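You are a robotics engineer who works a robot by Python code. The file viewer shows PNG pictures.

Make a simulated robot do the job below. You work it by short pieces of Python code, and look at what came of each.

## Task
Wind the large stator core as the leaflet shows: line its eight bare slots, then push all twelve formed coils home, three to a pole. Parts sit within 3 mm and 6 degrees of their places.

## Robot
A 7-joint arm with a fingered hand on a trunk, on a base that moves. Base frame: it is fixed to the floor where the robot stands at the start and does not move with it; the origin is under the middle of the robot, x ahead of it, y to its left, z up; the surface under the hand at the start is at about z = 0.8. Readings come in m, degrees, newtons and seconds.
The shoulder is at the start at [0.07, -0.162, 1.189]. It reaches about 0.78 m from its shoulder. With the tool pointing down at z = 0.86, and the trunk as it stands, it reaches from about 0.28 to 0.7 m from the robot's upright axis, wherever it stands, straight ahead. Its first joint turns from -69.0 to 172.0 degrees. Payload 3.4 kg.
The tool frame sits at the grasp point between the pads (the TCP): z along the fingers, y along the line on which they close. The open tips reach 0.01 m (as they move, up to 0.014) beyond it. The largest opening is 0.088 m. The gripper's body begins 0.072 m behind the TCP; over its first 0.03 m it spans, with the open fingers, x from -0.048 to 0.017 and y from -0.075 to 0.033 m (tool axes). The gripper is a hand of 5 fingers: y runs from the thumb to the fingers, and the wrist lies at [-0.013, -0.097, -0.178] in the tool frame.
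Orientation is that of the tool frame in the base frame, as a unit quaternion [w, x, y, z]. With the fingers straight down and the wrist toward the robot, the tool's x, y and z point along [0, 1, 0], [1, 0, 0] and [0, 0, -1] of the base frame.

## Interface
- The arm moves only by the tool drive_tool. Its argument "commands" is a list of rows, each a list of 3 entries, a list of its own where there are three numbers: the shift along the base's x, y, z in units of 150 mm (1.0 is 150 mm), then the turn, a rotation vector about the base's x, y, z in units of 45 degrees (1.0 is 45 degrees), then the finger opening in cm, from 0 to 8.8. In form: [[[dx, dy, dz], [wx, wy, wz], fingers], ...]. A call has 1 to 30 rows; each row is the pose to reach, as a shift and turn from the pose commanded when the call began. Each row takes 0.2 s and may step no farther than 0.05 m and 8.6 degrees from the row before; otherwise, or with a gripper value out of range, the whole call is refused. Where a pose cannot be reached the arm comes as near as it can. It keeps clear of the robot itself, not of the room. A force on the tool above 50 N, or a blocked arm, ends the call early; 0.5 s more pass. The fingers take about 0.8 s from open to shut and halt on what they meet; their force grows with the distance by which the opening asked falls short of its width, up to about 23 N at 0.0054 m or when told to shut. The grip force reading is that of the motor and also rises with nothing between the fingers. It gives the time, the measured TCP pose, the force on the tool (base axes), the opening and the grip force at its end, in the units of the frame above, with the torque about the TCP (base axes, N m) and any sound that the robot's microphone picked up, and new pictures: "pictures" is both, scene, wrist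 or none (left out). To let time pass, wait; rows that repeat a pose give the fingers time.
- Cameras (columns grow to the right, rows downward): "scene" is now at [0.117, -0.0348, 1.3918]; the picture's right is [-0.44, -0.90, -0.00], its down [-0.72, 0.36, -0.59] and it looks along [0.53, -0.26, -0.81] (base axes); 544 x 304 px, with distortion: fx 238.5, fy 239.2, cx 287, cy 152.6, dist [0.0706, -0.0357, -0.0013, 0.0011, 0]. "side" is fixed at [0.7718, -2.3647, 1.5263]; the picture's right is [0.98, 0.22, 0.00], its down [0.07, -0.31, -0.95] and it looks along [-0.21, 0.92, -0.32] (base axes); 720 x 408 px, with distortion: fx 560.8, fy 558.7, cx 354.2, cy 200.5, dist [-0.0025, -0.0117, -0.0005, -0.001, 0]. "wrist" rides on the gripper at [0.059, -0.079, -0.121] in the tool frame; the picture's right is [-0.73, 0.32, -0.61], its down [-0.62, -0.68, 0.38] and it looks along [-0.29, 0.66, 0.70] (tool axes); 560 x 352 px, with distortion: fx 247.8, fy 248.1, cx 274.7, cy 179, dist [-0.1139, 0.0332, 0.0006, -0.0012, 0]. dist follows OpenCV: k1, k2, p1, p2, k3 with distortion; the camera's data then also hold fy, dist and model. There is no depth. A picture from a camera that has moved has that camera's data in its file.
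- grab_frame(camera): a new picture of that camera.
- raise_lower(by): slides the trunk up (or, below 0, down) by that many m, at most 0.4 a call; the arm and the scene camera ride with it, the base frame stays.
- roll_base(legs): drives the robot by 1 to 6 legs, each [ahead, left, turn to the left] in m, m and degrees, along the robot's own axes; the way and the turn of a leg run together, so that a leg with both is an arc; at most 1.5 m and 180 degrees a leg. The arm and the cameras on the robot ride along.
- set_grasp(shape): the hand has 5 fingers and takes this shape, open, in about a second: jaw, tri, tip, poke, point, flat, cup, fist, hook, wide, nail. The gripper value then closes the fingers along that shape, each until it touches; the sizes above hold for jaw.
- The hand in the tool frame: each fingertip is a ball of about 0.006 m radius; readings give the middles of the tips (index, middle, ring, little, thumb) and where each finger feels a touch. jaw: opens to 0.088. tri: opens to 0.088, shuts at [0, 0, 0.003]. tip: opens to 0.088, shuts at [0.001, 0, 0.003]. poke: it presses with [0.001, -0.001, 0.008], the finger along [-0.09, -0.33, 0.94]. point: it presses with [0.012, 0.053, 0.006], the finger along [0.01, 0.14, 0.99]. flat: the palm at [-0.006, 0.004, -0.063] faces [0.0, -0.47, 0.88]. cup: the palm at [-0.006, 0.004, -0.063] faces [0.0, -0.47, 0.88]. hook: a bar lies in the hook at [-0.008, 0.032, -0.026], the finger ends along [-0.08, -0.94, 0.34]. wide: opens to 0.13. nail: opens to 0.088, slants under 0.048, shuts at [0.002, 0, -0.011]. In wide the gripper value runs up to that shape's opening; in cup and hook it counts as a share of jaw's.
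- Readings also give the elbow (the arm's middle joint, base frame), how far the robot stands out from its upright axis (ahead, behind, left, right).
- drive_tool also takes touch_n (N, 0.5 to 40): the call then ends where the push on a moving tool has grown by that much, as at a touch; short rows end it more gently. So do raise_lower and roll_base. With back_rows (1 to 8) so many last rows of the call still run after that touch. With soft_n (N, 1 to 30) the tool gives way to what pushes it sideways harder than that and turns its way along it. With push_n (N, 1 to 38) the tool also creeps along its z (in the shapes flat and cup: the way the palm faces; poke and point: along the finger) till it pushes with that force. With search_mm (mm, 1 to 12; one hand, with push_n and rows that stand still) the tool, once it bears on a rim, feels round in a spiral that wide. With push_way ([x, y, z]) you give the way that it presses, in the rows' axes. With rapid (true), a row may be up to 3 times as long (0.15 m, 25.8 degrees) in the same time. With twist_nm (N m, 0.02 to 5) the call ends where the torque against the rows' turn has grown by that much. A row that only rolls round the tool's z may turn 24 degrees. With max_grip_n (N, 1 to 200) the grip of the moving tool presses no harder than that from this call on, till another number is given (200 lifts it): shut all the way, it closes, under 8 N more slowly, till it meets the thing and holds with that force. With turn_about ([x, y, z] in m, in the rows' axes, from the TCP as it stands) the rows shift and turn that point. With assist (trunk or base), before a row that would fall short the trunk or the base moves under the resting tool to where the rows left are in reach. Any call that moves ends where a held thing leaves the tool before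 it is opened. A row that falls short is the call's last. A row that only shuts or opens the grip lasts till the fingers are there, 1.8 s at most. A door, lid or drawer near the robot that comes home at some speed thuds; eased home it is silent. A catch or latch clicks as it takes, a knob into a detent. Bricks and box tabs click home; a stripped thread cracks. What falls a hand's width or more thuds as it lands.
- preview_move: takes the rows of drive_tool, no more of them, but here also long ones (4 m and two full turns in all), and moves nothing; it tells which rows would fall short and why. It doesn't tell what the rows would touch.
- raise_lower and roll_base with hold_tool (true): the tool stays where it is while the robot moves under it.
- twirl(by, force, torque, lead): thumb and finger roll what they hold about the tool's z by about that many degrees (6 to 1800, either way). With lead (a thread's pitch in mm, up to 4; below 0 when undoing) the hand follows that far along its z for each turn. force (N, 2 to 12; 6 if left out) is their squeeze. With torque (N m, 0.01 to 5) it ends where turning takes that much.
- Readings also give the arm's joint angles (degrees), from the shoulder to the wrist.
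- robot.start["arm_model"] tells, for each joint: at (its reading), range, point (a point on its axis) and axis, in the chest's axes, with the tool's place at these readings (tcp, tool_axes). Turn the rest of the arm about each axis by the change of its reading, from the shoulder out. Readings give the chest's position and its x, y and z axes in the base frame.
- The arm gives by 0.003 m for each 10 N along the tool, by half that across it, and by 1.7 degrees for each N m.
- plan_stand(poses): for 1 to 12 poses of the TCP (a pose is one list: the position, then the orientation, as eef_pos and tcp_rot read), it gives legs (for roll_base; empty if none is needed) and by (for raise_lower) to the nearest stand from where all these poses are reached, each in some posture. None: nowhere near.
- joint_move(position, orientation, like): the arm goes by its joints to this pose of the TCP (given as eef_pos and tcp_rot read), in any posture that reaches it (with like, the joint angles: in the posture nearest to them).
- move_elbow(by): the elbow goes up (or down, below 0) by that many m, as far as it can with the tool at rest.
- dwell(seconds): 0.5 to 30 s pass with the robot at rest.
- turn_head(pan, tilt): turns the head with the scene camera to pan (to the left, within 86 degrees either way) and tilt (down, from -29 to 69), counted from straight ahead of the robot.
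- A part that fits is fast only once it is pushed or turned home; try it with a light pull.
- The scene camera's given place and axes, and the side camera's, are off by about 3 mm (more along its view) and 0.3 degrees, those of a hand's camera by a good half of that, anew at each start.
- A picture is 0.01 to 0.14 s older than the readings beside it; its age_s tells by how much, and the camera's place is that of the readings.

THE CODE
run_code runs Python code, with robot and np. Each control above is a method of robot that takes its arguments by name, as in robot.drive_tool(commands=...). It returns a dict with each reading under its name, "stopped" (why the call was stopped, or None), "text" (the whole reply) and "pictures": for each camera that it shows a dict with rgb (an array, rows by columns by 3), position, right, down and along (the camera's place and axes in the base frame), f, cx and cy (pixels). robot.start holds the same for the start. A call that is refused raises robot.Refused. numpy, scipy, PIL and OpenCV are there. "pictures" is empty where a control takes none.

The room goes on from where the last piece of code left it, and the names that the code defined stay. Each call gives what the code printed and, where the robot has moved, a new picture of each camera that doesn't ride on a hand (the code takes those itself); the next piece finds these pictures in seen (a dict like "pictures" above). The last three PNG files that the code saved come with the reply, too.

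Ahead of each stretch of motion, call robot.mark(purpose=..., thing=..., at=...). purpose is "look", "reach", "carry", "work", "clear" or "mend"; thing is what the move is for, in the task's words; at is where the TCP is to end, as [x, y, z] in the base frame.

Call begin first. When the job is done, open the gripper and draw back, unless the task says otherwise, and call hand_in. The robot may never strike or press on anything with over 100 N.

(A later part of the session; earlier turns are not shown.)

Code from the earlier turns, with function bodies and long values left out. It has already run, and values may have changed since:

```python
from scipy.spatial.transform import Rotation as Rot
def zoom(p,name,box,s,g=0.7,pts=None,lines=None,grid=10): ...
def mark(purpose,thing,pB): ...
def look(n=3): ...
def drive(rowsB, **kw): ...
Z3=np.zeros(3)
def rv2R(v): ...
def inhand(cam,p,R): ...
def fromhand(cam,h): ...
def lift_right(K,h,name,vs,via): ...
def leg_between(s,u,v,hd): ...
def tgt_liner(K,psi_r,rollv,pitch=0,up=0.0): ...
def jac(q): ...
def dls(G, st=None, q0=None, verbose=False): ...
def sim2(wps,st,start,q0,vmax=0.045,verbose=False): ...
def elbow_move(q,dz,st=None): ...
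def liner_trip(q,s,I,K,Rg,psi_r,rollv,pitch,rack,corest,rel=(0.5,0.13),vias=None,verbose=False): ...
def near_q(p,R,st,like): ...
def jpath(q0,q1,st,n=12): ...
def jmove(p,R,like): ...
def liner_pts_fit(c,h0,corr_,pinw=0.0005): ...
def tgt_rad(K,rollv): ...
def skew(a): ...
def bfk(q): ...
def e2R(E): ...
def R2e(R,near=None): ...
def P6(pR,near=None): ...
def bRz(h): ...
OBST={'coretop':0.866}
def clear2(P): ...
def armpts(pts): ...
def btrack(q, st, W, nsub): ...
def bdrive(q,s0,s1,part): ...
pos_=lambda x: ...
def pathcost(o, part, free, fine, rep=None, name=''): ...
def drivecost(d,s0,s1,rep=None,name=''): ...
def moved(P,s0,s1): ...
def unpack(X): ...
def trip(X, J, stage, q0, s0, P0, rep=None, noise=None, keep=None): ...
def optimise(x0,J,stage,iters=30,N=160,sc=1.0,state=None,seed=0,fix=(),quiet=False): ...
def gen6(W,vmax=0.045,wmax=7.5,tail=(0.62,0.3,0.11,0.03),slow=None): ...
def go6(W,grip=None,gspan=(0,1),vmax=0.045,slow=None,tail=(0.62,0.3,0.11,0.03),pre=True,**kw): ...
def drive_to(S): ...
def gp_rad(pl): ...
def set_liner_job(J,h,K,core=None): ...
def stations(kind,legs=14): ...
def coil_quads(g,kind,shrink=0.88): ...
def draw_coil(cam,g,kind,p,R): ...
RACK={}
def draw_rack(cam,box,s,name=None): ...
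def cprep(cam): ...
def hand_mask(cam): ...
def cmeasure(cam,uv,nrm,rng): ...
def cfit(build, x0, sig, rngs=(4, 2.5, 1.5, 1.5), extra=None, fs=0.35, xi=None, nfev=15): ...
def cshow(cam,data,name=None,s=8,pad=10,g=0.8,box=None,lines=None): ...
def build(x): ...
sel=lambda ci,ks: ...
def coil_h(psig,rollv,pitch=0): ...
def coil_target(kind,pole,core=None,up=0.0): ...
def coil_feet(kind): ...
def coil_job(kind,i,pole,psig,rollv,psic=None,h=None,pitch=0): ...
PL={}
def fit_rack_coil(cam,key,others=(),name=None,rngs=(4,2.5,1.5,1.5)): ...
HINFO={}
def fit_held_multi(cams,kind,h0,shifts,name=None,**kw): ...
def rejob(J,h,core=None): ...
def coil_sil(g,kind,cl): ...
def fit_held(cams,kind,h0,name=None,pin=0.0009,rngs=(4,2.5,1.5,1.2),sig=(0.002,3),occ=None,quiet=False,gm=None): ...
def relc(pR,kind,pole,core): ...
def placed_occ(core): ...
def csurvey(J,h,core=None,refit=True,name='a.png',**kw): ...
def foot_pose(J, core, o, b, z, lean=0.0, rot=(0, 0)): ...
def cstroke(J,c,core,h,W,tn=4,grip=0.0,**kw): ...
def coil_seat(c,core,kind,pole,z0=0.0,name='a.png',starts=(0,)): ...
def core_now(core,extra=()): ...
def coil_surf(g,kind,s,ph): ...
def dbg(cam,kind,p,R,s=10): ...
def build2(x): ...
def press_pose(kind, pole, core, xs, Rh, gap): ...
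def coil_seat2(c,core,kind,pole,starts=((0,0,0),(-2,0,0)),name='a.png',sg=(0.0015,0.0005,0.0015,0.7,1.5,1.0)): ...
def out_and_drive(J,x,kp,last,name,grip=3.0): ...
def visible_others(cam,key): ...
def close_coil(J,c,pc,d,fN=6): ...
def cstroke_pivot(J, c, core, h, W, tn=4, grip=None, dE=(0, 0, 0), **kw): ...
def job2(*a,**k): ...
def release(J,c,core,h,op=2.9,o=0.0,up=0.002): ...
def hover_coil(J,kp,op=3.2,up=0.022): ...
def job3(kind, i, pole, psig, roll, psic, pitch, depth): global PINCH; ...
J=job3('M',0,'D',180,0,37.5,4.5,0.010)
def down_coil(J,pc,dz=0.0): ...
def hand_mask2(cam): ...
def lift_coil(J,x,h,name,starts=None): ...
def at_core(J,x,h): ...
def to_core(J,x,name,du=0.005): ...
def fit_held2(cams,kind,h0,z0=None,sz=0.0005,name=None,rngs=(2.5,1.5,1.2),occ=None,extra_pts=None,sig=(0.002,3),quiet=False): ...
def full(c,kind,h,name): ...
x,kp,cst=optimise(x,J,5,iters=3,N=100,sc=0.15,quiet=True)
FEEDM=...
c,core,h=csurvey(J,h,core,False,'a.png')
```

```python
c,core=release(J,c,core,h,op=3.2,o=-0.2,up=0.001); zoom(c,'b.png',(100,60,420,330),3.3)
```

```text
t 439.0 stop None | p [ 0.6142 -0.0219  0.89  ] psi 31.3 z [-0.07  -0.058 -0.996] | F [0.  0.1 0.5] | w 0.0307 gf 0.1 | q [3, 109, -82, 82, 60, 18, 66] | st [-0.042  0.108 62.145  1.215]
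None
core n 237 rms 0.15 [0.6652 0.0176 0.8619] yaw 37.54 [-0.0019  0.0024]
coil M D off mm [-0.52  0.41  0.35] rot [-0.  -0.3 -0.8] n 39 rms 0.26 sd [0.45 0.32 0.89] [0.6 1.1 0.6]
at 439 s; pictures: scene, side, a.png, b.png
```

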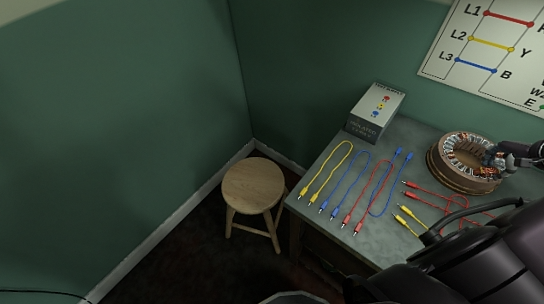

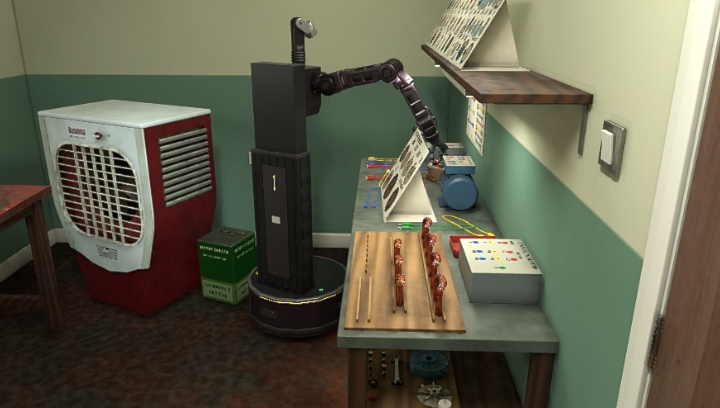

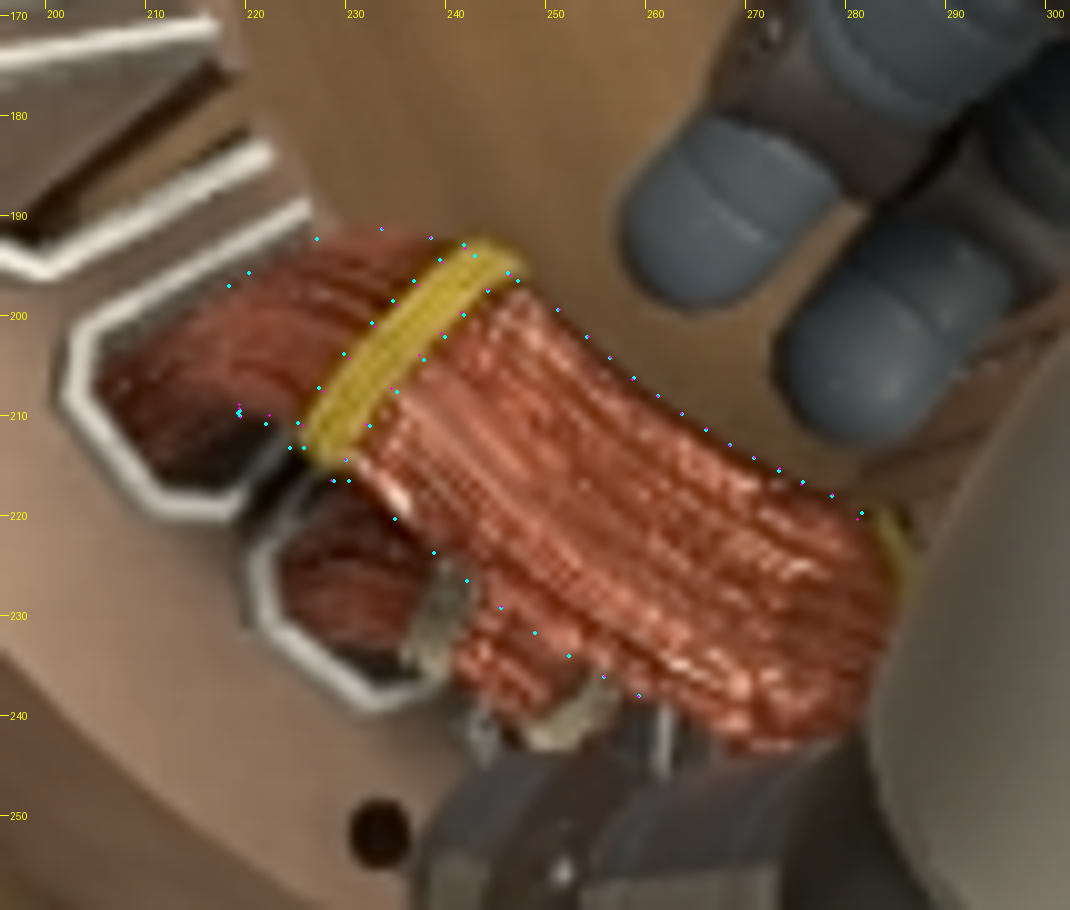

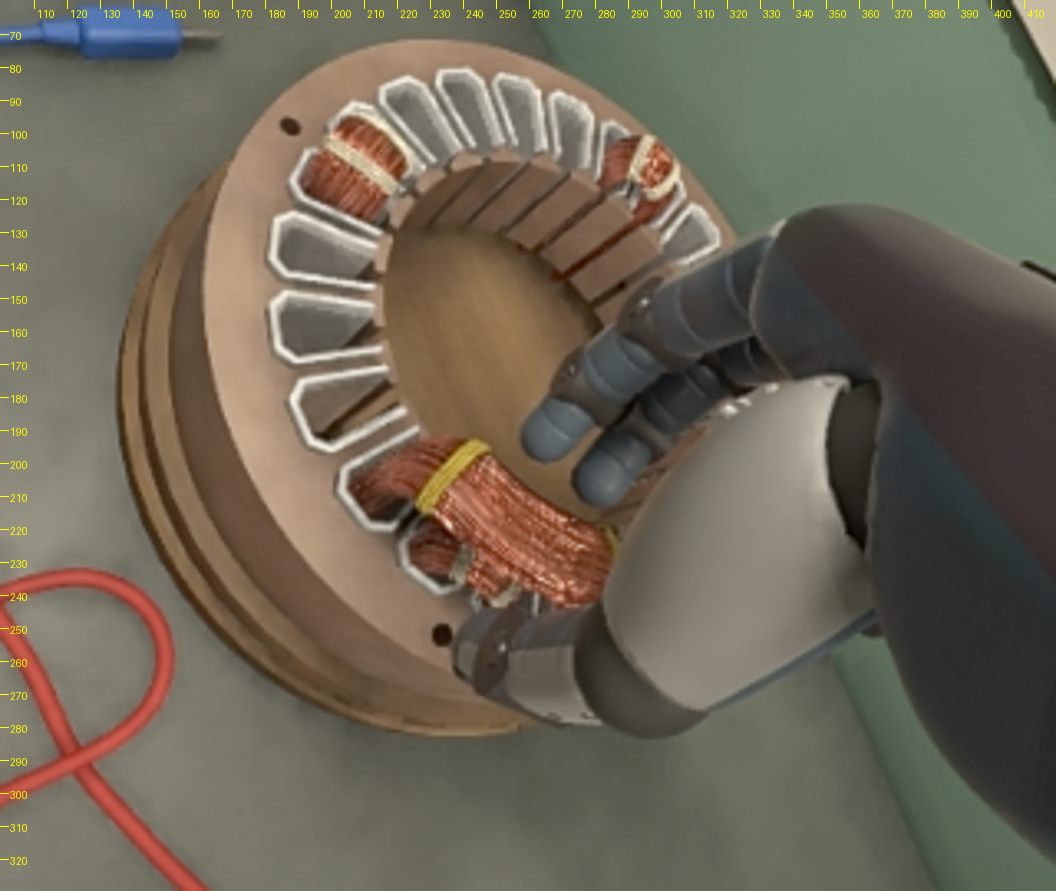

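```python
OBST['coretop']=0.886
print(unpack(PL['SA'][0]))
res={}
for pt in (-18,):
    Jt=job3('M',1,'A',0,0,37.5,pt,0.010)
    x0=PL['SA'][0].copy(); x0[13]+=RACK['M',1][1]-RACK['S',0][1]; x0[12]+=0.06; x0[:6]=[0.52,0.02,0.97,20,0,0]
    print('===',pt); res[pt]=optimise(x0,Jt,0,iters=50,N=160,sc=0.8,seed=2)+(Jt,)
```

```text
{'V1': array([  0.5816,  -0.0175,   0.9695,  15.1424, -11.6027,   9.7697]), 'C1': array([  0.4516,  -0.2655,   1.0112,  13.1358, -11.2821,  17.2153]), 'S1': array([-0.1191, -0.6536, 27.1796]), 'C2': array([ 0.4081, -0.3122,  1.0222, -1.35  , -5.8087, 11.7073]), 'S2': array([-0.047 ,  0.166 , 38.5488]), 'V2': array([ 0.5427,  0.0013,  1.0156, 23.8253, -1.859 ,  5.9301])}
=== -18
cost 63.4
out       rows 6 m 12 fine 0 rate 8 ac 0.033 hc 0.045/0.045 err 0.0006 q [1, 135, -103, 118, 42, 43, 60]
drive     to [-0.113 -0.431 30.091  1.215] clr 0.041 umax -0.031 tin 0.136
reach     rows 8 m 13 fine 29 rate 10 ac 0.131 hc 0.061/0.107 err 0.0014 q [36, 96, -118, 64, 87, 40, 39]
lift      rows 7 m 12 fine 0 rate 12 ac 0.141 hc 0.082/0.117 err 0.0015 q [37, 135, -87, 130, 74, 9, 23]
drive     to [-0.034  0.163 35.431  1.215] clr 0.040 umax -0.034 tin 0.130
approach  rows 9 m 14 fine 23 rate 15 ac 0.036 hc 0.035/0.020 err 0.0015 q [37, 62, -46, 48, 122, -27, -56]
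{'V1': [0.533, -0.023, 0.957, 34.694, 1.474, 12.022], 'C1': [0.413, -0.154, 0.992, 47.134, 17.135, 19.499], 'S1': [-0.113, -0.431, 30.091], 'C2': [0.433, -0.257, 1.021, 26.115, 1.7, -10.875], 'S2': [-0.034, 0.163, 35.431], 'V2': [0.576, 0.043, 1.025, 38.348, -0.538, -14.03]}
at 439 s; pictures: none, as the robot has not moved
```

```python
x,kp,cst,J=res[-18]; PL['MA3']=(x,kp,cst); print(kp['out'].round(3))
x,kp,cst=out_and_drive(J,x,kp,'middle coil 1','middle coil 2',3.2); print(kp['reach'].round(3))
```

```text
[[ 0.614 -0.022  0.89  31.333 -0.734  5.165]
 [ 0.614 -0.022  0.925 31.333 -0.734  5.165]
 [ 0.533 -0.023  0.957 34.694  1.474 12.022]
 [ 0.371 -0.045  0.992 47.134 17.135 19.499]]
model {'n': 10, 'm': 11, 'step': 9, 'ac': np.float64(0.03), 'hc': np.float64(0.046), 'err': np.float64(0.0), 'q': [-1, 135, -103, 118, 44, 44, 58]}
preview: every row is in reach
t 441.3 stop None | p [ 0.3697 -0.0456  0.9936] psi 52.8 z [-0.428 -0.056 -0.902] | F [0.2 0.3 0.5] | w 0.0306 gf 0.1 | q [0, 136, -103, 119, 44, 43, 58] | st [-0.043  0.109 62.145  1.215]
drive clr 0.044 umax -0.033 tin 0.135
t 444.4 stop None | p [ 0.1573 -0.7761  0.9929] psi 21.6 z [-0.395  0.177 -0.902] | F [-1.5  0.5  0. ] | w 0.0306 gf 0.0 | q [0, 136, -103, 119, 44, 43, 58] | st [-0.117 -0.432 30.876  1.217]
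landed off [0.002 0.007 1.009]
cost 44.9
reach     rows 8 m 14 fine 29 rate 11 ac 0.131 hc 0.061/0.107 err 0.0016 q [34, 95, -118, 63, 89, 41, 40]
lift      rows 8 m 13 fine 0 rate 12 ac 0.141 hc 0.080/0.117 err 0.0012 q [30, 134, -87, 128, 70, 19, 28]
drive     to [-0.035  0.148 34.28   1.217] clr 0.044 umax -0.035 tin 0.132
approach  rows 10 m 15 fine 24 rate 15 ac 0.033 hc 0.034/0.020 err 0.0014 q [38, 59, -42, 49, 112, -27, -50]
{'V1': [0.533, -0.023, 0.957, 34.694, 1.474, 12.022], 'C1': [0.413, -0.154, 0.992, 47.134, 17.135, 19.499], 'S1': [-0.119, -0.438, 29.867], 'C2': [0.436, -0.246, 1.02, 28.35, 5.513, -13.011], 'S2': [-0.035, 0.148, 34.28], 'V2': [0.58, 0.043, 1.023, 37.6, 2.116, -14.481]}
[[  0.157  -0.776   0.993  15.661  17.073  19.395]
 [  0.416  -0.925   0.918   0.      0.    -18.   ]
 [  0.416  -0.925   0.868   0.      0.    -18.   ]]
at 444 s; pictures: scene, side
```

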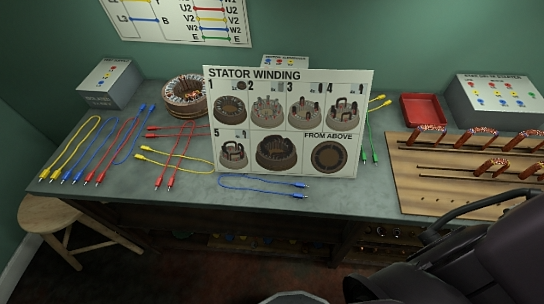

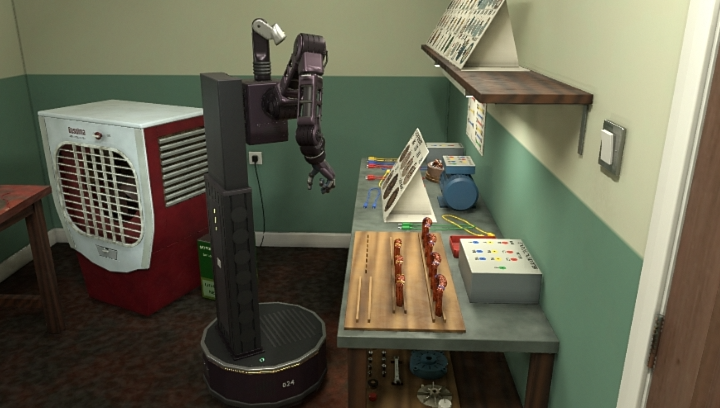

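```python
c,pc=hover_coil(J,kp,3.2,0.028)
assert np.linalg.norm(pc[0]-RACK['M',1])<0.006
c,pc,d=down_coil(J,pc)
```

```text
model {'n': 11, 'm': 13, 'step': 8, 'ac': np.float64(0.154), 'hc': np.float64(0.115), 'err': np.float64(0.0), 'q': [31, 101, -111, 67, 85, 38, 41]}
preview: every row is in reach
t 446.8 stop None | p [ 0.4175 -0.9243  0.8955] psi 0.2 z [ 0.308  0.003 -0.951] | F [1.1 0.  0.5] | w 0.0306 gf 0.2 | q [36, 102, -114, 68, 83, 37, 40] | st [-0.113 -0.429 30.905  1.217]
coil ('M', 1) n 423 rms 0.27 d mm [-0.25 -0.05 -0.8 ] [0.16 0.23] yaw 0.7 sd [0.07 0.05 0.07]
to go [ -1.3  -0.7 -28.1] [[0.0084, 0.0219, 0.0044], [-0.0061, 0.0216, 0.0026], [-0.0206, -0.0049, -0.0464], [-0.0308, -0.0067, -0.0522], [0.0004, -0.0228, 0.002]]
t 448.1 stop None | p [ 0.4173 -0.9255  0.8676] psi -0.1 z [ 0.307 -0.005 -0.952] | F [-0.4  0.7 -0.8] | w 0.0306 gf 0.1 | q [35, 96, -119, 64, 90, 41, 39] | st [-0.113 -0.429 30.905  1.217]
coil ('M', 1) n 359 rms 0.30 d mm [0.42 0.63 0.02] [0.18 0.27] yaw 0.7 sd [0.07 0.05 0.07]
left [-0.3  1.2  0.7]
tips rel arch [[23.2, 7.3, -5.3], [22.3, -7.1, -3.6], [-20.1, -0.5, -16.7]]
at 448 s; pictures: scene, side, a.png
```

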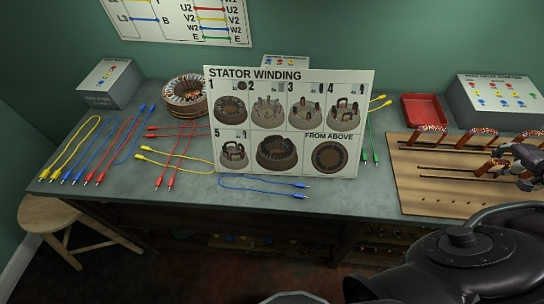

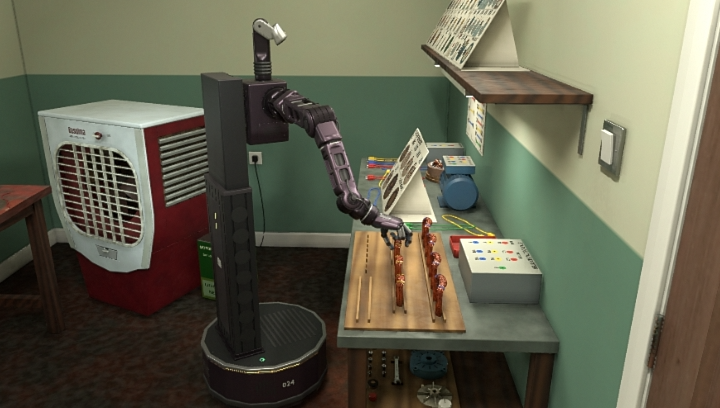

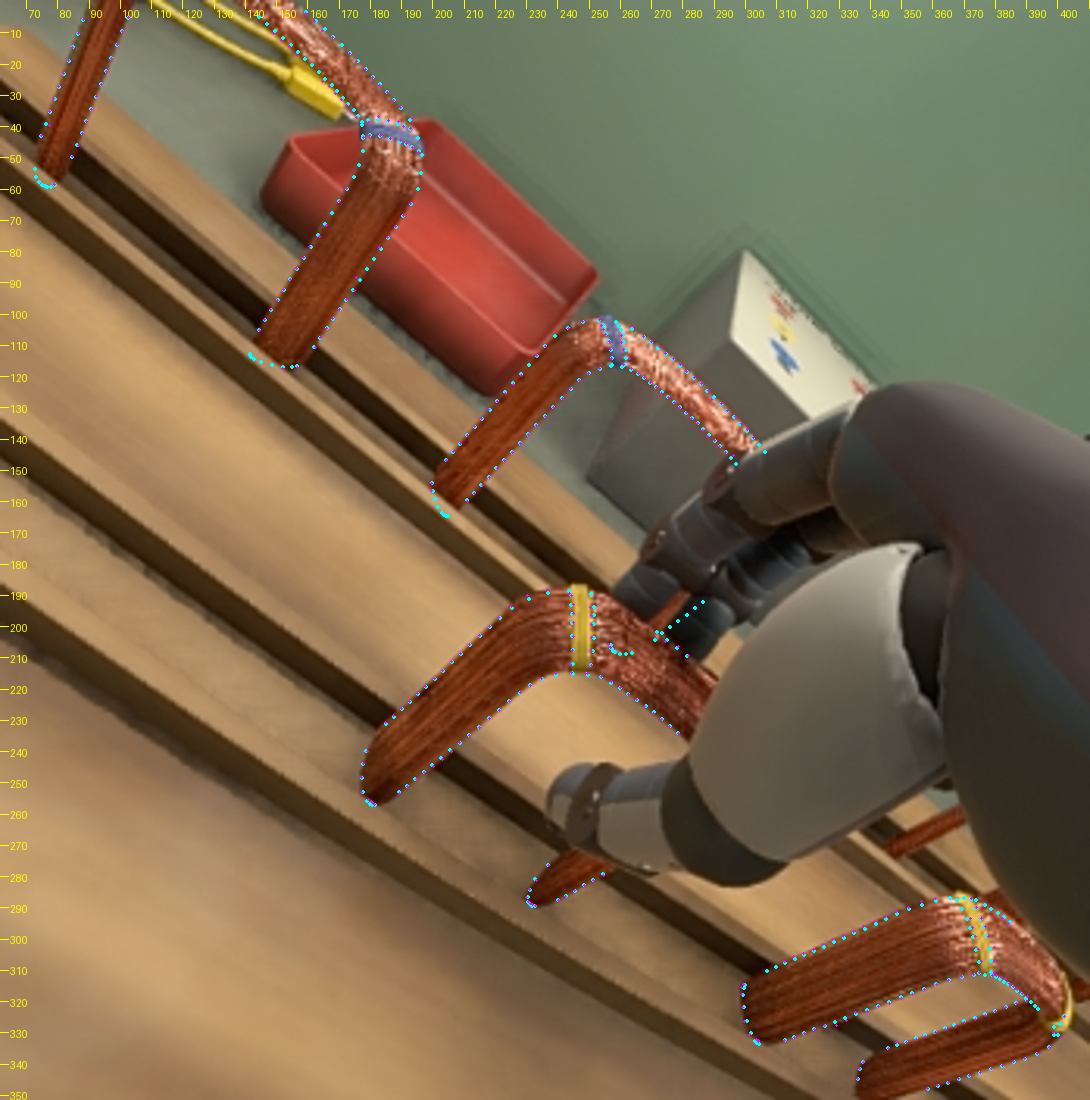

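```python
def close_coil(J,c,pc,d,fN=3):
    r=drive([(d*0.8,Z3,2.6),(d*0.9,Z3,2.0),(d*0.9,Z3,0.0),(d*0.9,Z3,0.0)],max_grip_n=fN); c2=look(5); print([r['fingertips'][i] for i in (0,1,4)])
    h0=inhand(c2,pc[0],pc[1]); h=fit_held_multi([c2],J['kind'],h0,[(0,0,0),(2,0,0),(-2,0,0),(0,0,0,0,0,5),(0,0,0,0,0,-5),(2,0,2,0,3,0),(-2,0,2,0,-3,0)],None,quiet=True) if False else best_held([c2],J['kind'],h0,[(0,0,0),(2,0,0),(-2,0,0),(0,0,0,0,0,5),(0,0,0,0,0,-5),(2,0,1,0,3,0),(-2,0,1,0,-3,0)],h0[0][2]-0.0002,0.0008,'a.png')
    print('in rack',((fromhand(c2,h)[0]-pc[0])*1000).round(1),Rot.from_matrix(fromhand(c2,h)[1]).as_rotvec(degrees=True).round(1)); return c2,h
def best_held(cams,kind,h0,shifts,z0=None,sz=0.0007,name=None,occ=None):
    best=None
    for sft in shifts:
        hh=(h0[0]+h0[1]@np.array(sft[:3])/1000,h0[1]@rv2R(sft[3:] if len(sft)>3 else Z3))
        h=fit_held2(cams,kind,hh,z0,sz,None,(4,2.5,1.5,1.2),occ,quiet=True); i=HINFO['i']; sc=i['w']*(1-1.5*i['rms'])
        if best is None or sc>best[0]: best=(sc,h)
    return fit_held2(cams,kind,best[1],z0,sz,name,(1.5,1.2),occ)
c,h=close_coil(J,c,pc,d*np.array([1,0.8,0.3]),3)
```

```text
t 451.5 stop None | p [ 0.4147 -0.9248  0.8678] psi -0.1 z [ 0.31  -0.004 -0.951] | F [ 0.4 -0.1  1.4] | w 0.0007 gf 2.5 | q [35, 96, -118, 64, 90, 41, 38] | st [-0.113 -0.43  30.905  1.217]
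    {'mean force': [0.38, 0.07, 0.0], 'touch': [[0.0076, 0.0079, -0.0095], None, None, None, [0.0004, -0.0088, -0.0118]]}
[[0.0074, 0.0065, 0.0038], [-0.0067, 0.0043, 0.003], [-0.0003, -0.008, 0.0016]]
held n 73 rms 0.25 arch [-1.1  0.8 -7.3] down [-0.004 -0.305  0.952] out [0.074 0.95  0.304] touch [-1.8  5.3  2.8] | moved [ 0.  -0.1 -0.1] [-0.  -0.   0.1] feet sd [[0.4, 0.2, 0.3], [0.3, 0.2, 0.4]]
in rack [-3.1 -1.4 -0.4] [-0.4 -0.3  4.1]
at 452 s; pictures: scene, side, a.png
```

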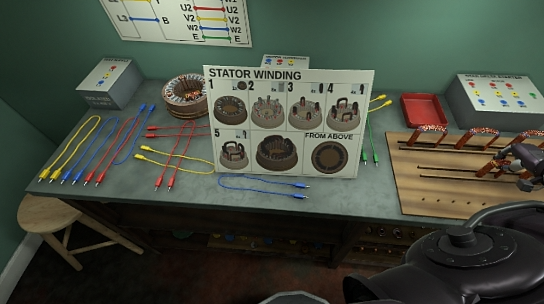

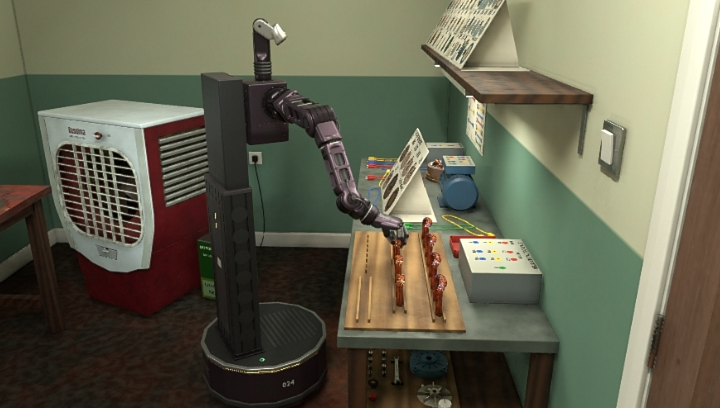

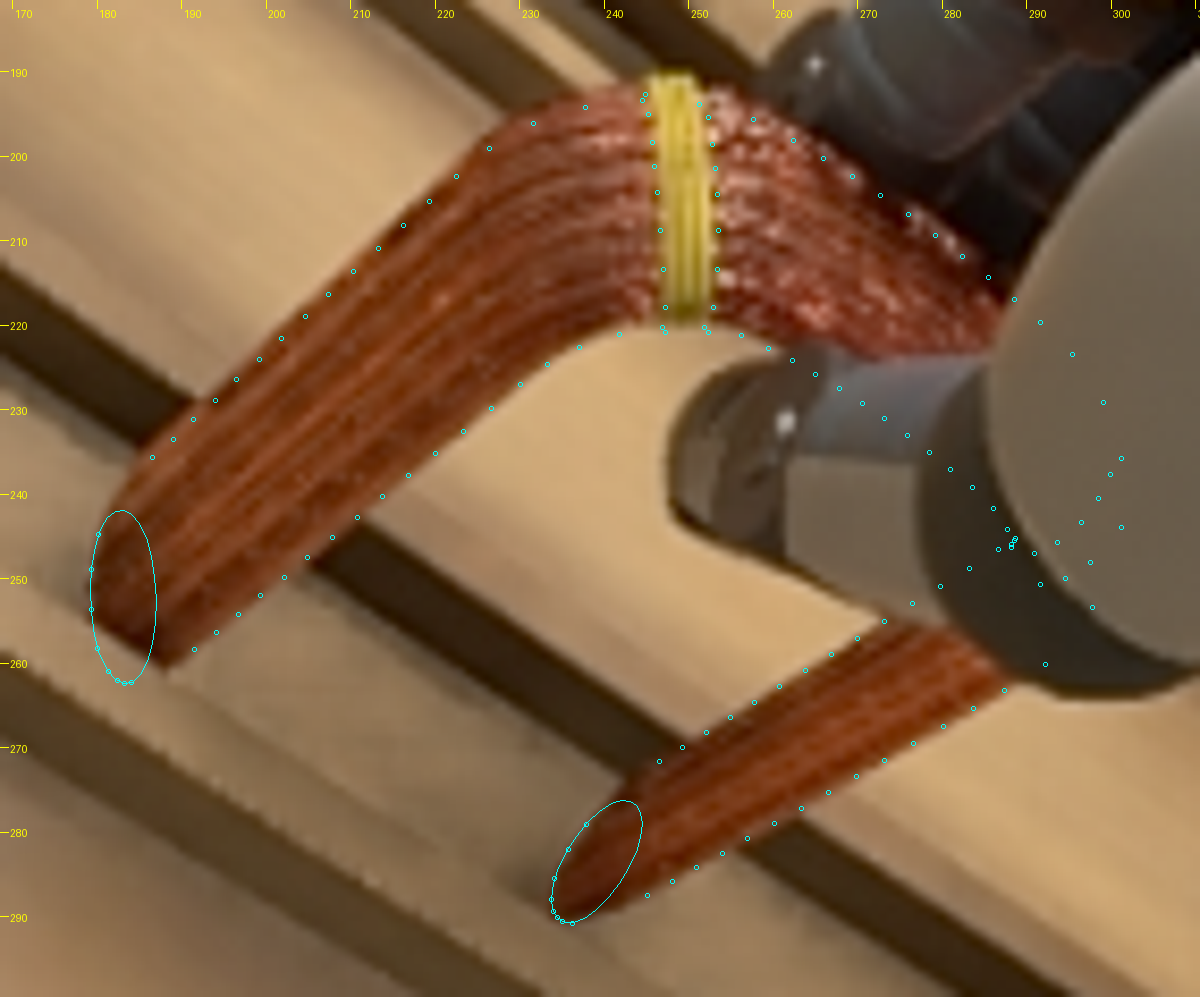

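```python
LST=[(0,0,0),(0,0,3),(0,0,0,0,0,5),(0,0,0,4,0,0),(0,0,0,-4,0,0),(0,0,1,0,-5,0),(0,0,1,0,5,0),(0,0,2,0,-11,0),(0,0,2,0,11,0)]
def lift_coil(J,x,h,name,starts=None):
    J['h']=h; rejob(J,h); x,kp,cst=optimise(x,J,3,iters=6,N=140,sc=0.3,quiet=True)
    mark('carry',name,J['Tp'][:3]); r=go6(kp['lift'],vmax=0.04,slow=[(0,0.7,0.016)]); c=look(5); print([r['fingertips'][i] for i in (0,1,4)])
    h=best_held([c],J['kind'],h,starts or LST,h[0][2],0.0009,'a.png'); J['h']=h; rejob(J,h)
    print('rot vs plan',Rot.from_matrix(J['h0'][1].T@h[1]).as_rotvec(degrees=True).round(1),'Tp',J['Tp'].round(3))
    return x,c,h
x,c,h=lift_coil(J,x,h,'middle coil 2')
```

```text
model {'n': 14, 'm': 13, 'step': 9, 'ac': np.float64(0.132), 'hc': np.float64(0.093), 'err': np.float64(0.0), 'q': [26, 134, -86, 127, 65, 24, 33]}
preview: every row is in reach
t 454.6 stop None | p [ 0.3217 -0.6727  1.0237] psi 30.0 z [ 0.146  0.22  -0.965] | F [ 0.   0.1 -0.8] | w 0.0012 gf 2.7 | q [26, 134, -86, 127, 65, 24, 33] | st [-0.114 -0.429 30.905  1.217]
    {'touch': [[0.0074, 0.0085, -0.0103], None, None, None, [-0.0005, -0.0097, -0.0123]]}
[[0.0075, 0.0044, 0.0025], [-0.0067, 0.0043, 0.003], [-0.0009, -0.0082, 0.0021]]
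held n 86 rms 0.26 arch [-1.   0.3 -8.4] down [-0.026 -0.344  0.939] out [0.143 0.928 0.344] touch [-1.2  4.7  2.5] | moved [-0.1  0.   0.1] [0. 0. 0.] feet sd [[0.3, 0.2, 0.3], [0.2, 0.2, 0.3]]
rot vs plan [-1.3  2.2  8.3] Tp [  0.717   0.06    0.933  29.194   1.475 -20.147]
at 455 s; pictures: scene, side, a.png
```

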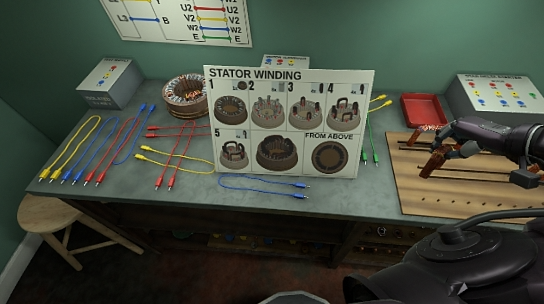

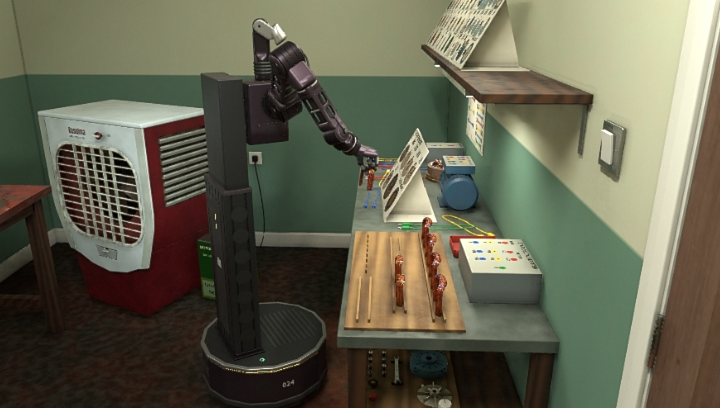

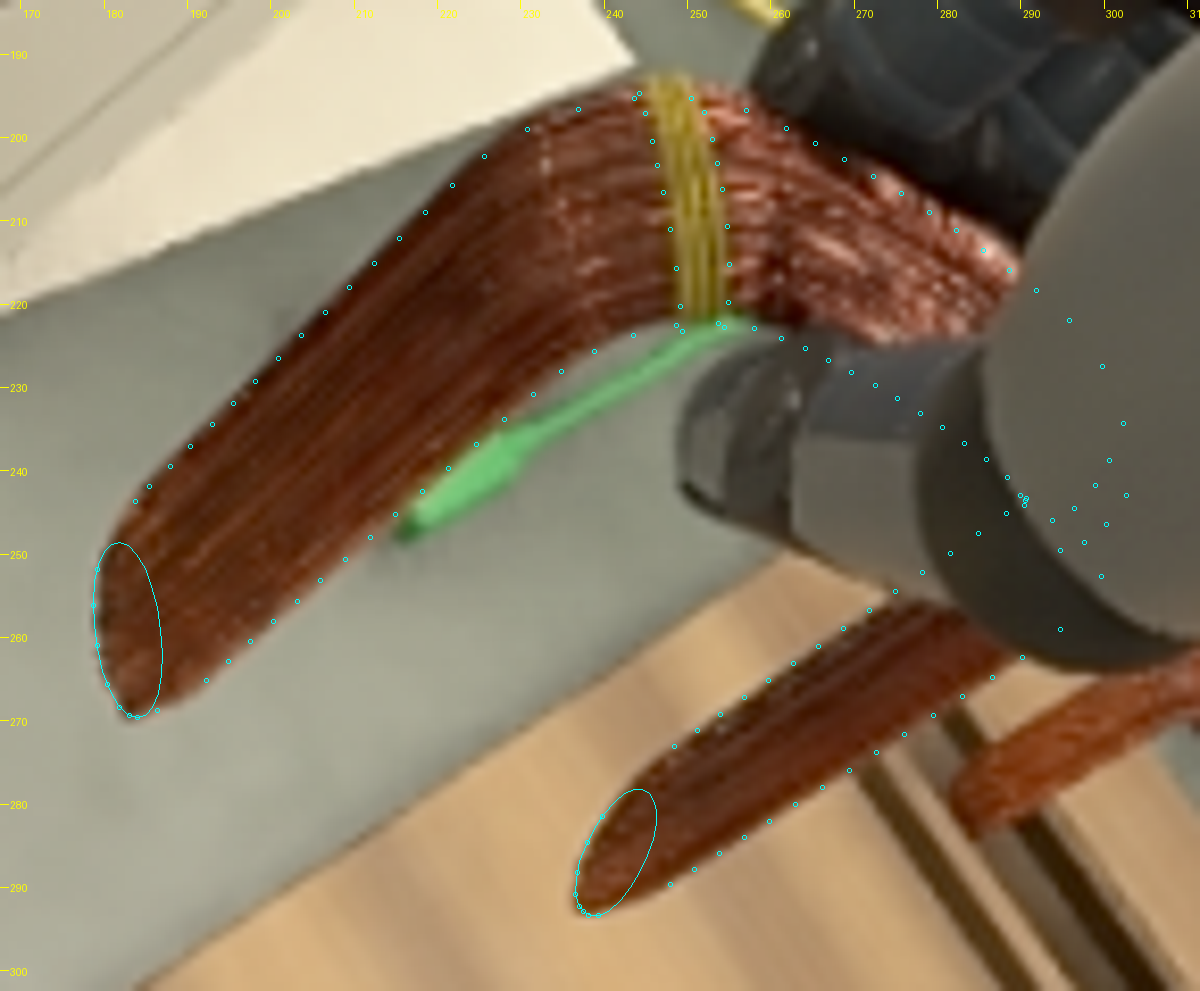

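```python
def at_core(J,x,h):
    c=look(5); h=best_held([c],J['kind'],h,[(0,0,0),(0,0,0,3,0,0),(0,0,0,-3,0,0),(0,0,0,0,-3,0),(0,0,0,0,3,0),(0,0,0,0,0,3)],h[0][2],0.0009,'a.png'); J['h']=h; rejob(J,h); print('Tp',J['Tp'].round(3))
    x,kp,cst=optimise(x,J,5,iters=8,N=140,sc=0.3); print(kp['approach'].round(3)); return x,kp,c,h
x=to_core(J,x,'middle coil 2'); x,kp,c,h=at_core(J,x,h)
```

```text
drive clr 0.042 umax -0.037 tin 0.132
t 458.0 stop None | p [ 0.4222 -0.0718  1.0225] psi 33.4 z [ 0.131  0.23  -0.964] | F [ 1.1 -0.2 -1.6] | w 0.0012 gf 3.2 | q [26, 134, -86, 127, 64, 24, 34] | st [-0.029  0.145 34.352  1.217]
    {'touch': [[0.006, 0.0081, -0.0103], None, None, None, [0.0, -0.0087, -0.0125]]}
landed off [ 0.008  0.    -1.214]
held n 84 rms 0.23 arch [-0.7  0.4 -9.1] down [-0.031 -0.348  0.937] out [0.135 0.927 0.349] touch [-1.   3.8  2.1] | moved [ 0. -0. -0.] [-0. -0.  0.] feet sd [[0.4, 0.2, 0.3], [0.2, 0.2, 0.3]]
Tp [  0.717   0.059   0.933  29.665   1.792 -20.364]
cost 14.4
approach  rows 9 m 15 fine 33 rate 16 ac 0.034 hc 0.035/0.023 err 0.0011 q [30, 60, -36, 58, 90, -19, -23]
{'V1': [0.533, -0.023, 0.957, 34.694, 1.474, 12.022], 'C1': [0.413, -0.154, 0.992, 47.134, 17.135, 19.499], 'S1': [-0.119, -0.438, 29.867], 'C2': [0.433, -0.243, 1.021, 31.668, 6.433, -13.563], 'S2': [-0.042, 0.145, 35.566], 'V2': [0.594, 0.014, 1.021, 32.785, 0.508, -13.525]}
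[[  0.422  -0.072   1.023  35.017   6.704 -13.84 ]
 [  0.594   0.014   1.021  32.785   0.508 -13.525]
 [  0.717   0.059   0.953  29.665   1.792 -20.364]
 [  0.717   0.059   0.933  29.665   1.792 -20.364]
 [  0.717   0.059   0.873  29.665   1.792 -20.364]]
at 458 s; pictures: scene, side, a.png
```

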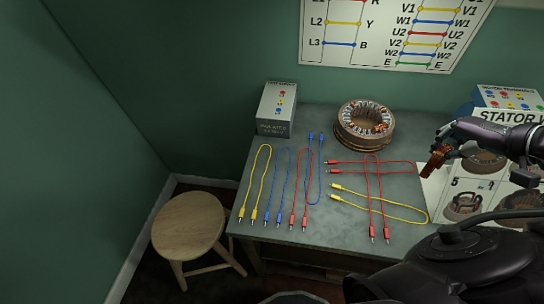

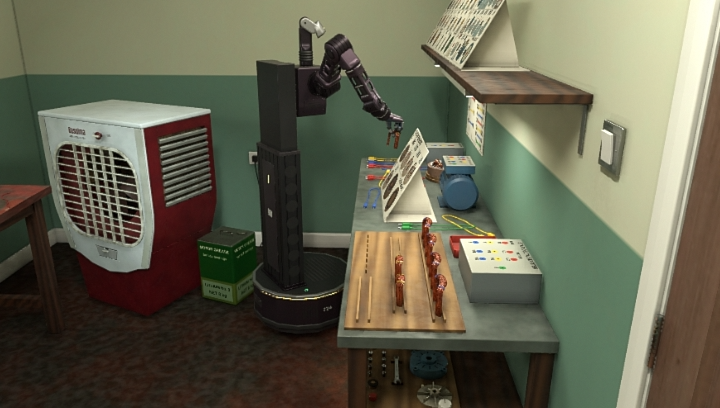

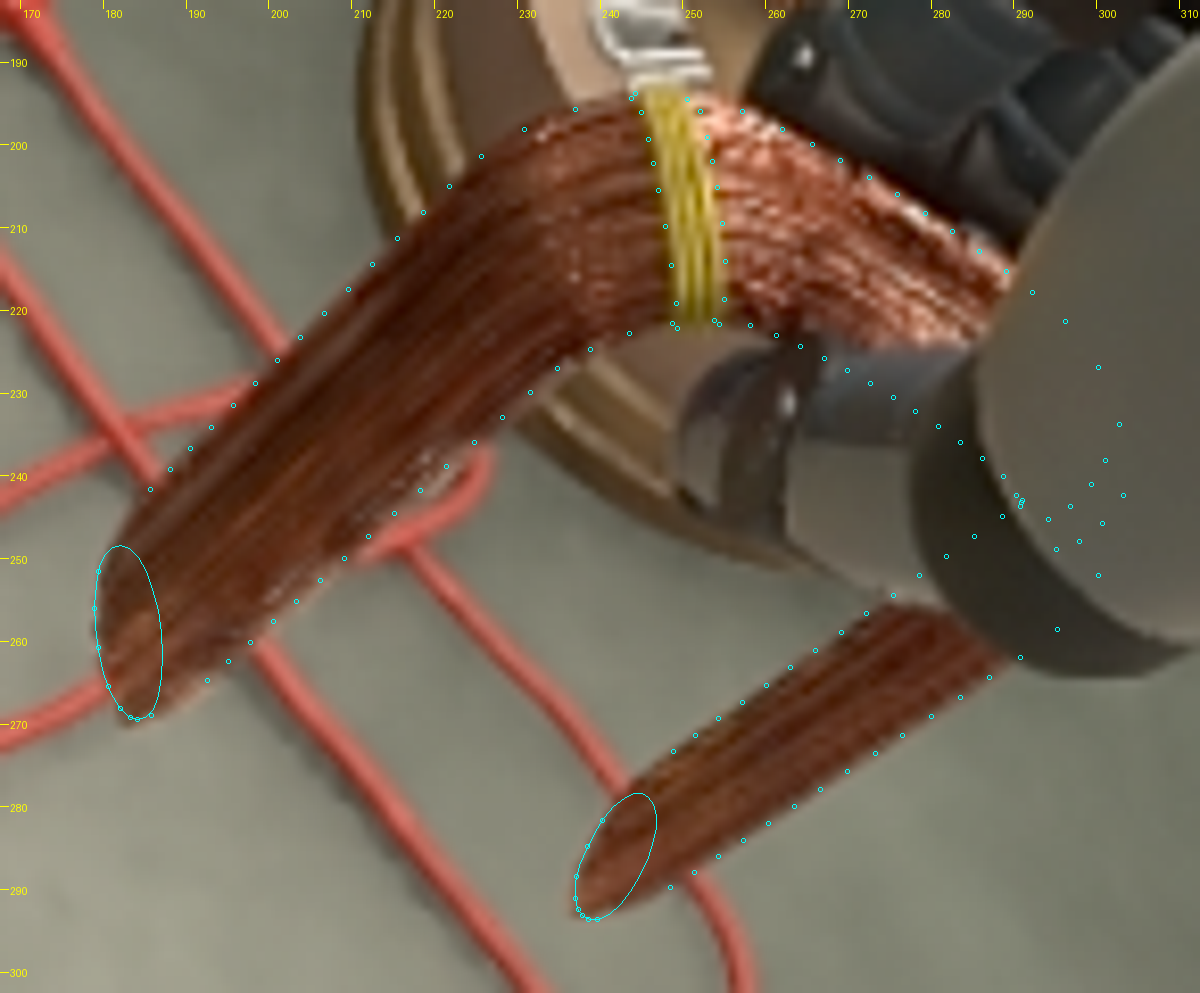

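```python
go6(kp['approach'][:-1]); c=look(5); h2=fit_held2([c],'M',h,h[0][2],occ=None); c,core,h=csurvey(J,h,core,False,'a.png')
```

```text
model {'n': 12, 'm': 15, 'step': 11, 'ac': np.float64(0.028), 'hc': np.float64(0.026), 'err': np.float64(0.0), 'q': [32, 66, -36, 68, 80, -24, -7]}
preview: every row is in reach
t 460.7 stop None | p [0.718  0.0621 0.9313] psi 29.1 z [ 0.286  0.198 -0.938] | F [ 0.4 -0.3 -1.3] | w 0.0011 gf 3.4 | q [34, 68, -40, 69, 80, -23, -4] | st [-0.028  0.147 34.36   1.216]
    {'touch': [[0.007, 0.0079, -0.0104], None, None, None, [0.0009, -0.0089, -0.0127]]}
held n 84 rms 0.25 arch [-0.6  0.2 -9.5] down [ 0.002 -0.354  0.935] out [0.13  0.927 0.351] touch [-0.8  4.7  1.7] | moved [ 0.1 -0.2 -0.4] [ 1.9  0.1 -0.3] feet sd [[0.3, 0.2, 0.2], [0.2, 0.2, 0.3]]
core n 170 rms 0.15 [0.6645 0.0177 0.8616] yaw 37.48 [-0.0017  0.001 ]
feet (out,aside,over core top) mm [[2.6, 2.1, 13.0], [2.6, 2.1, 12.8]] rot [0.2 0.1 0. ]
at 461 s; pictures: scene, side, a.png
```

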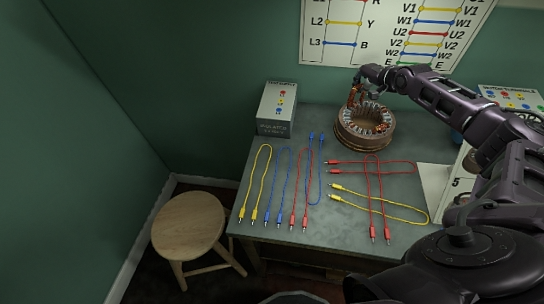

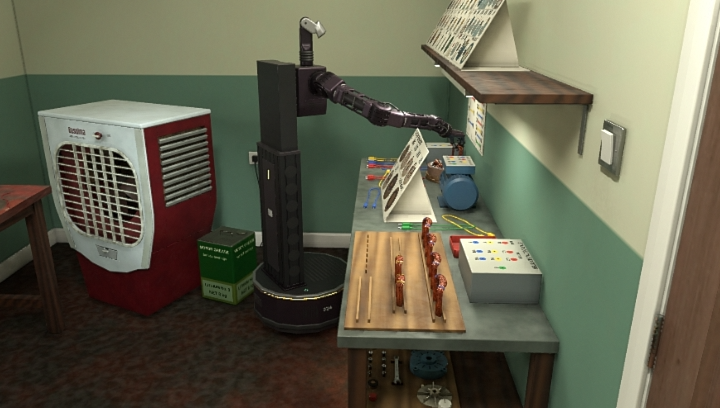

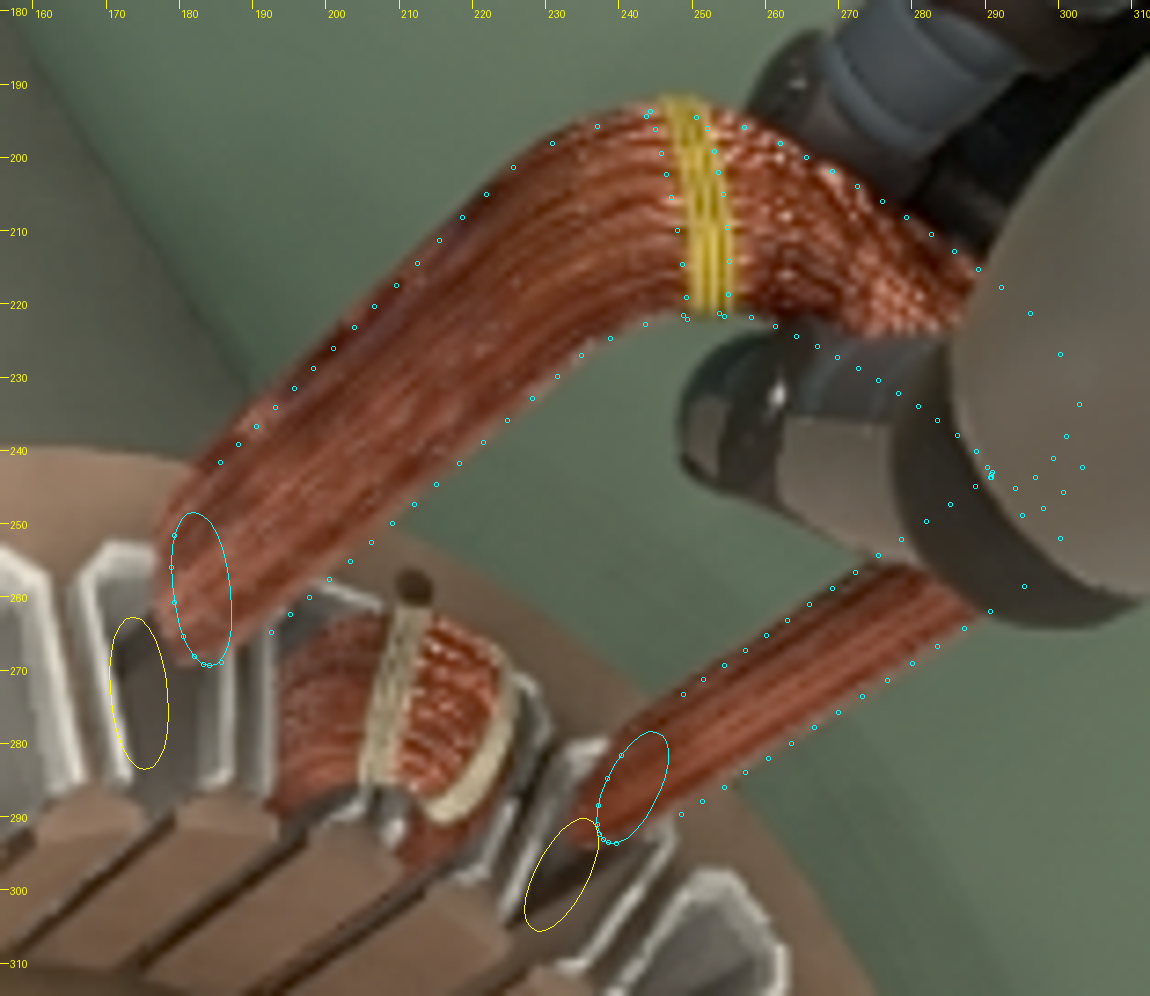

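```python
h=h2; relc(fromhand(c,h),'M','A',core)
r=cstroke(J,c,core,h,[(0.2,0.5,10,0),(-0.4,0,7,0),(-0.4,0,5.6,0),(-0.4,0,5.6,0)],tn=2.5)
def resurvey(J,h,core,name='a.png'):
    c=look(5); h=fit_held2([c],J['kind'],h,h[0][2],0.0005); return csurvey(J,h,core,False,name)
c,core,h=resurvey(J,h,core)
```

```text
feet (out,aside,over core top) mm [[2.2, 4.5, 14.2], [2.0, 4.5, 12.4]] rot [ 2.1  0.3 -0.2]
t 461.9 stop None | p [0.7172 0.0591 0.9233] psi 29.9 z [ 0.307  0.172 -0.936] | F [-0.2  0.  -1.4] | w 0.0011 gf 2.9 | q [33, 68, -41, 70, 76, -21, -2] | st [-0.028  0.147 34.356  1.216]
    {'touch': [[0.0069, 0.0082, -0.0091], None, None, None, [0.0012, -0.0083, -0.0131]]}
held n 87 rms 0.26 arch [-0.4  0.  -9.7] down [ 0.004 -0.362  0.932] out [0.133 0.924 0.358] touch [0.  4.5 1.2] | moved [ 0.2 -0.1 -0.2] [0.2 0.5 0.2] feet sd [[0.3, 0.2, 0.2], [0.2, 0.2, 0.3]]
core n 167 rms 0.16 [0.6652 0.0185 0.8611] yaw 37.50 [-0.002   0.0004]
feet (out,aside,over core top) mm [[-1.9, 0.7, 5.9], [-1.9, 0.7, 5.8]] rot [ 0.2  0.7 -0. ]
at 462 s; pictures: scene, side, a.png
```

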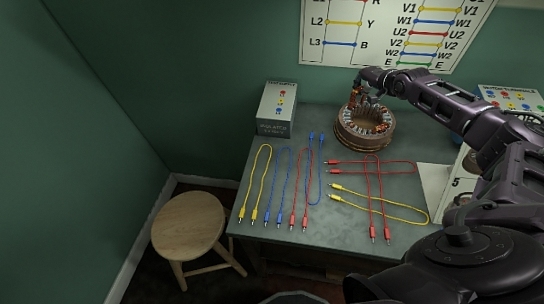

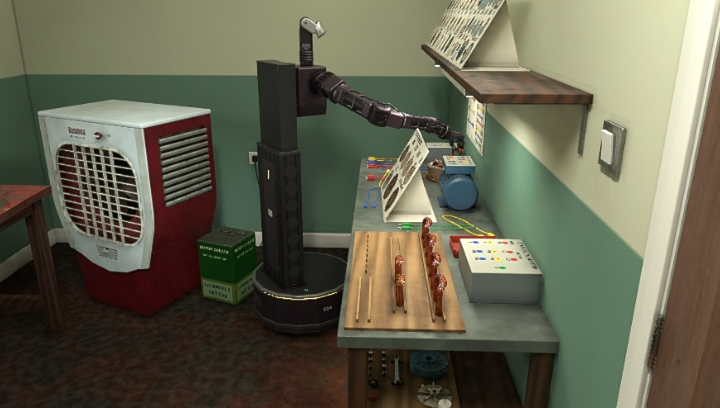

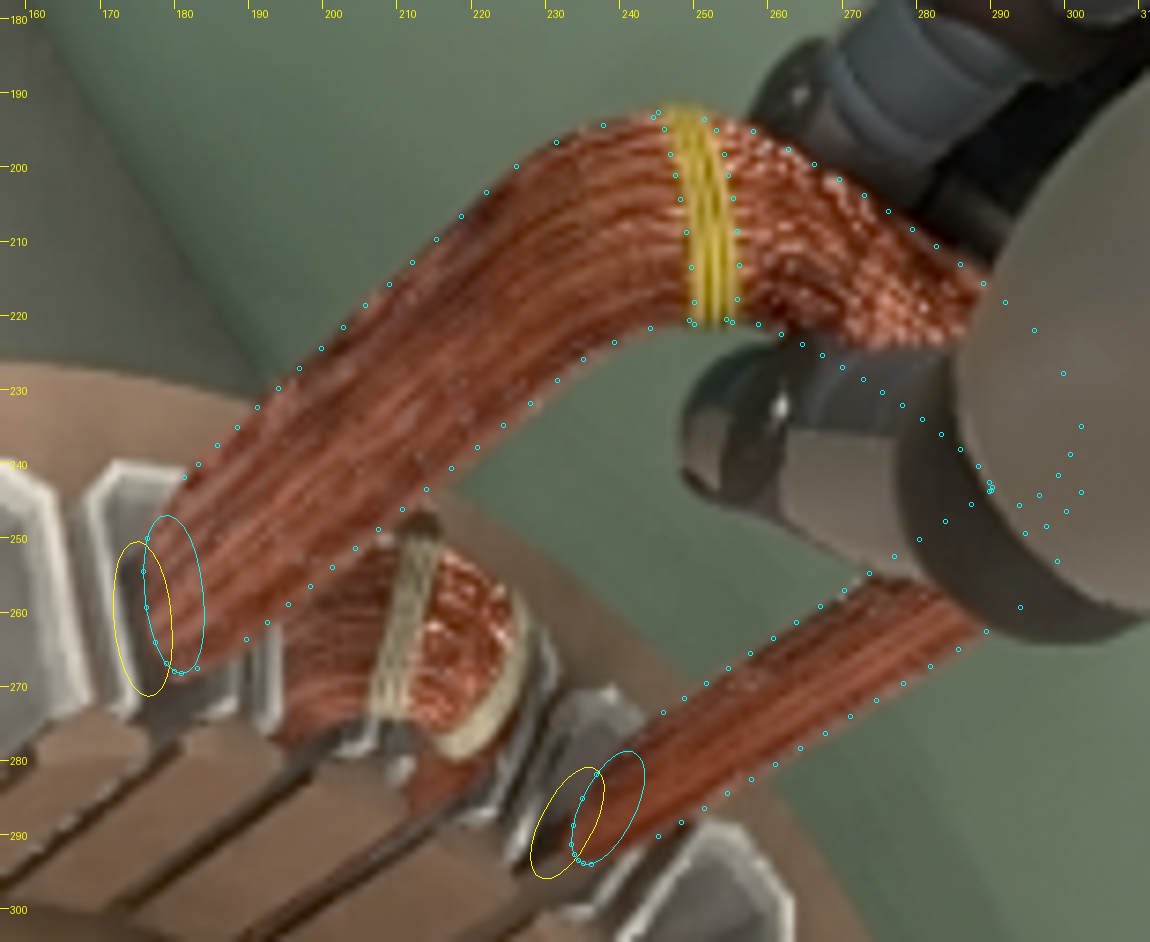

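```python
def feedW(zend,o=-0.3,first=4.5):
    zs=[first,2.5,0,-3.5,-8,-13,-18,-23]; zs=[z for z in zs if z>zend+3]+[zend+2,zend]
    return [(o,0,z,0) for z in zs]
mark('work','middle coil 2',J['Tq'][:3]+[0,0,0.017])
r=cstroke(J,c,core,h,feedW(-28.5,-0.4,5),tn=2.5)
c,core,h=csurvey(J,h,core,False,'a.png')
```

```text
t 464.3 stop None | p [0.7185 0.0586 0.8904] psi 30.0 z [ 0.321  0.177 -0.93 ] | F [ 0.2 -0.8 -0.7] | w 0.0011 gf 2.9 | q [31, 64, -41, 64, 82, -16, -11] | st [-0.028  0.147 34.356  1.216]
    {'touch': [[0.0067, 0.0076, -0.0103], None, None, None, [0.0003, -0.009, -0.013]]}
core n 166 rms 0.16 [0.6646 0.0179 0.8625] yaw 37.46 [-0.0034  0.0004]
feet (out,aside,over core top) mm [[0.4, -0.5, -28.6], [0.4, -0.5, -28.6]] rot [-0.1 -0.1  0.1]
at 464 s; pictures: scene, side, a.png
```

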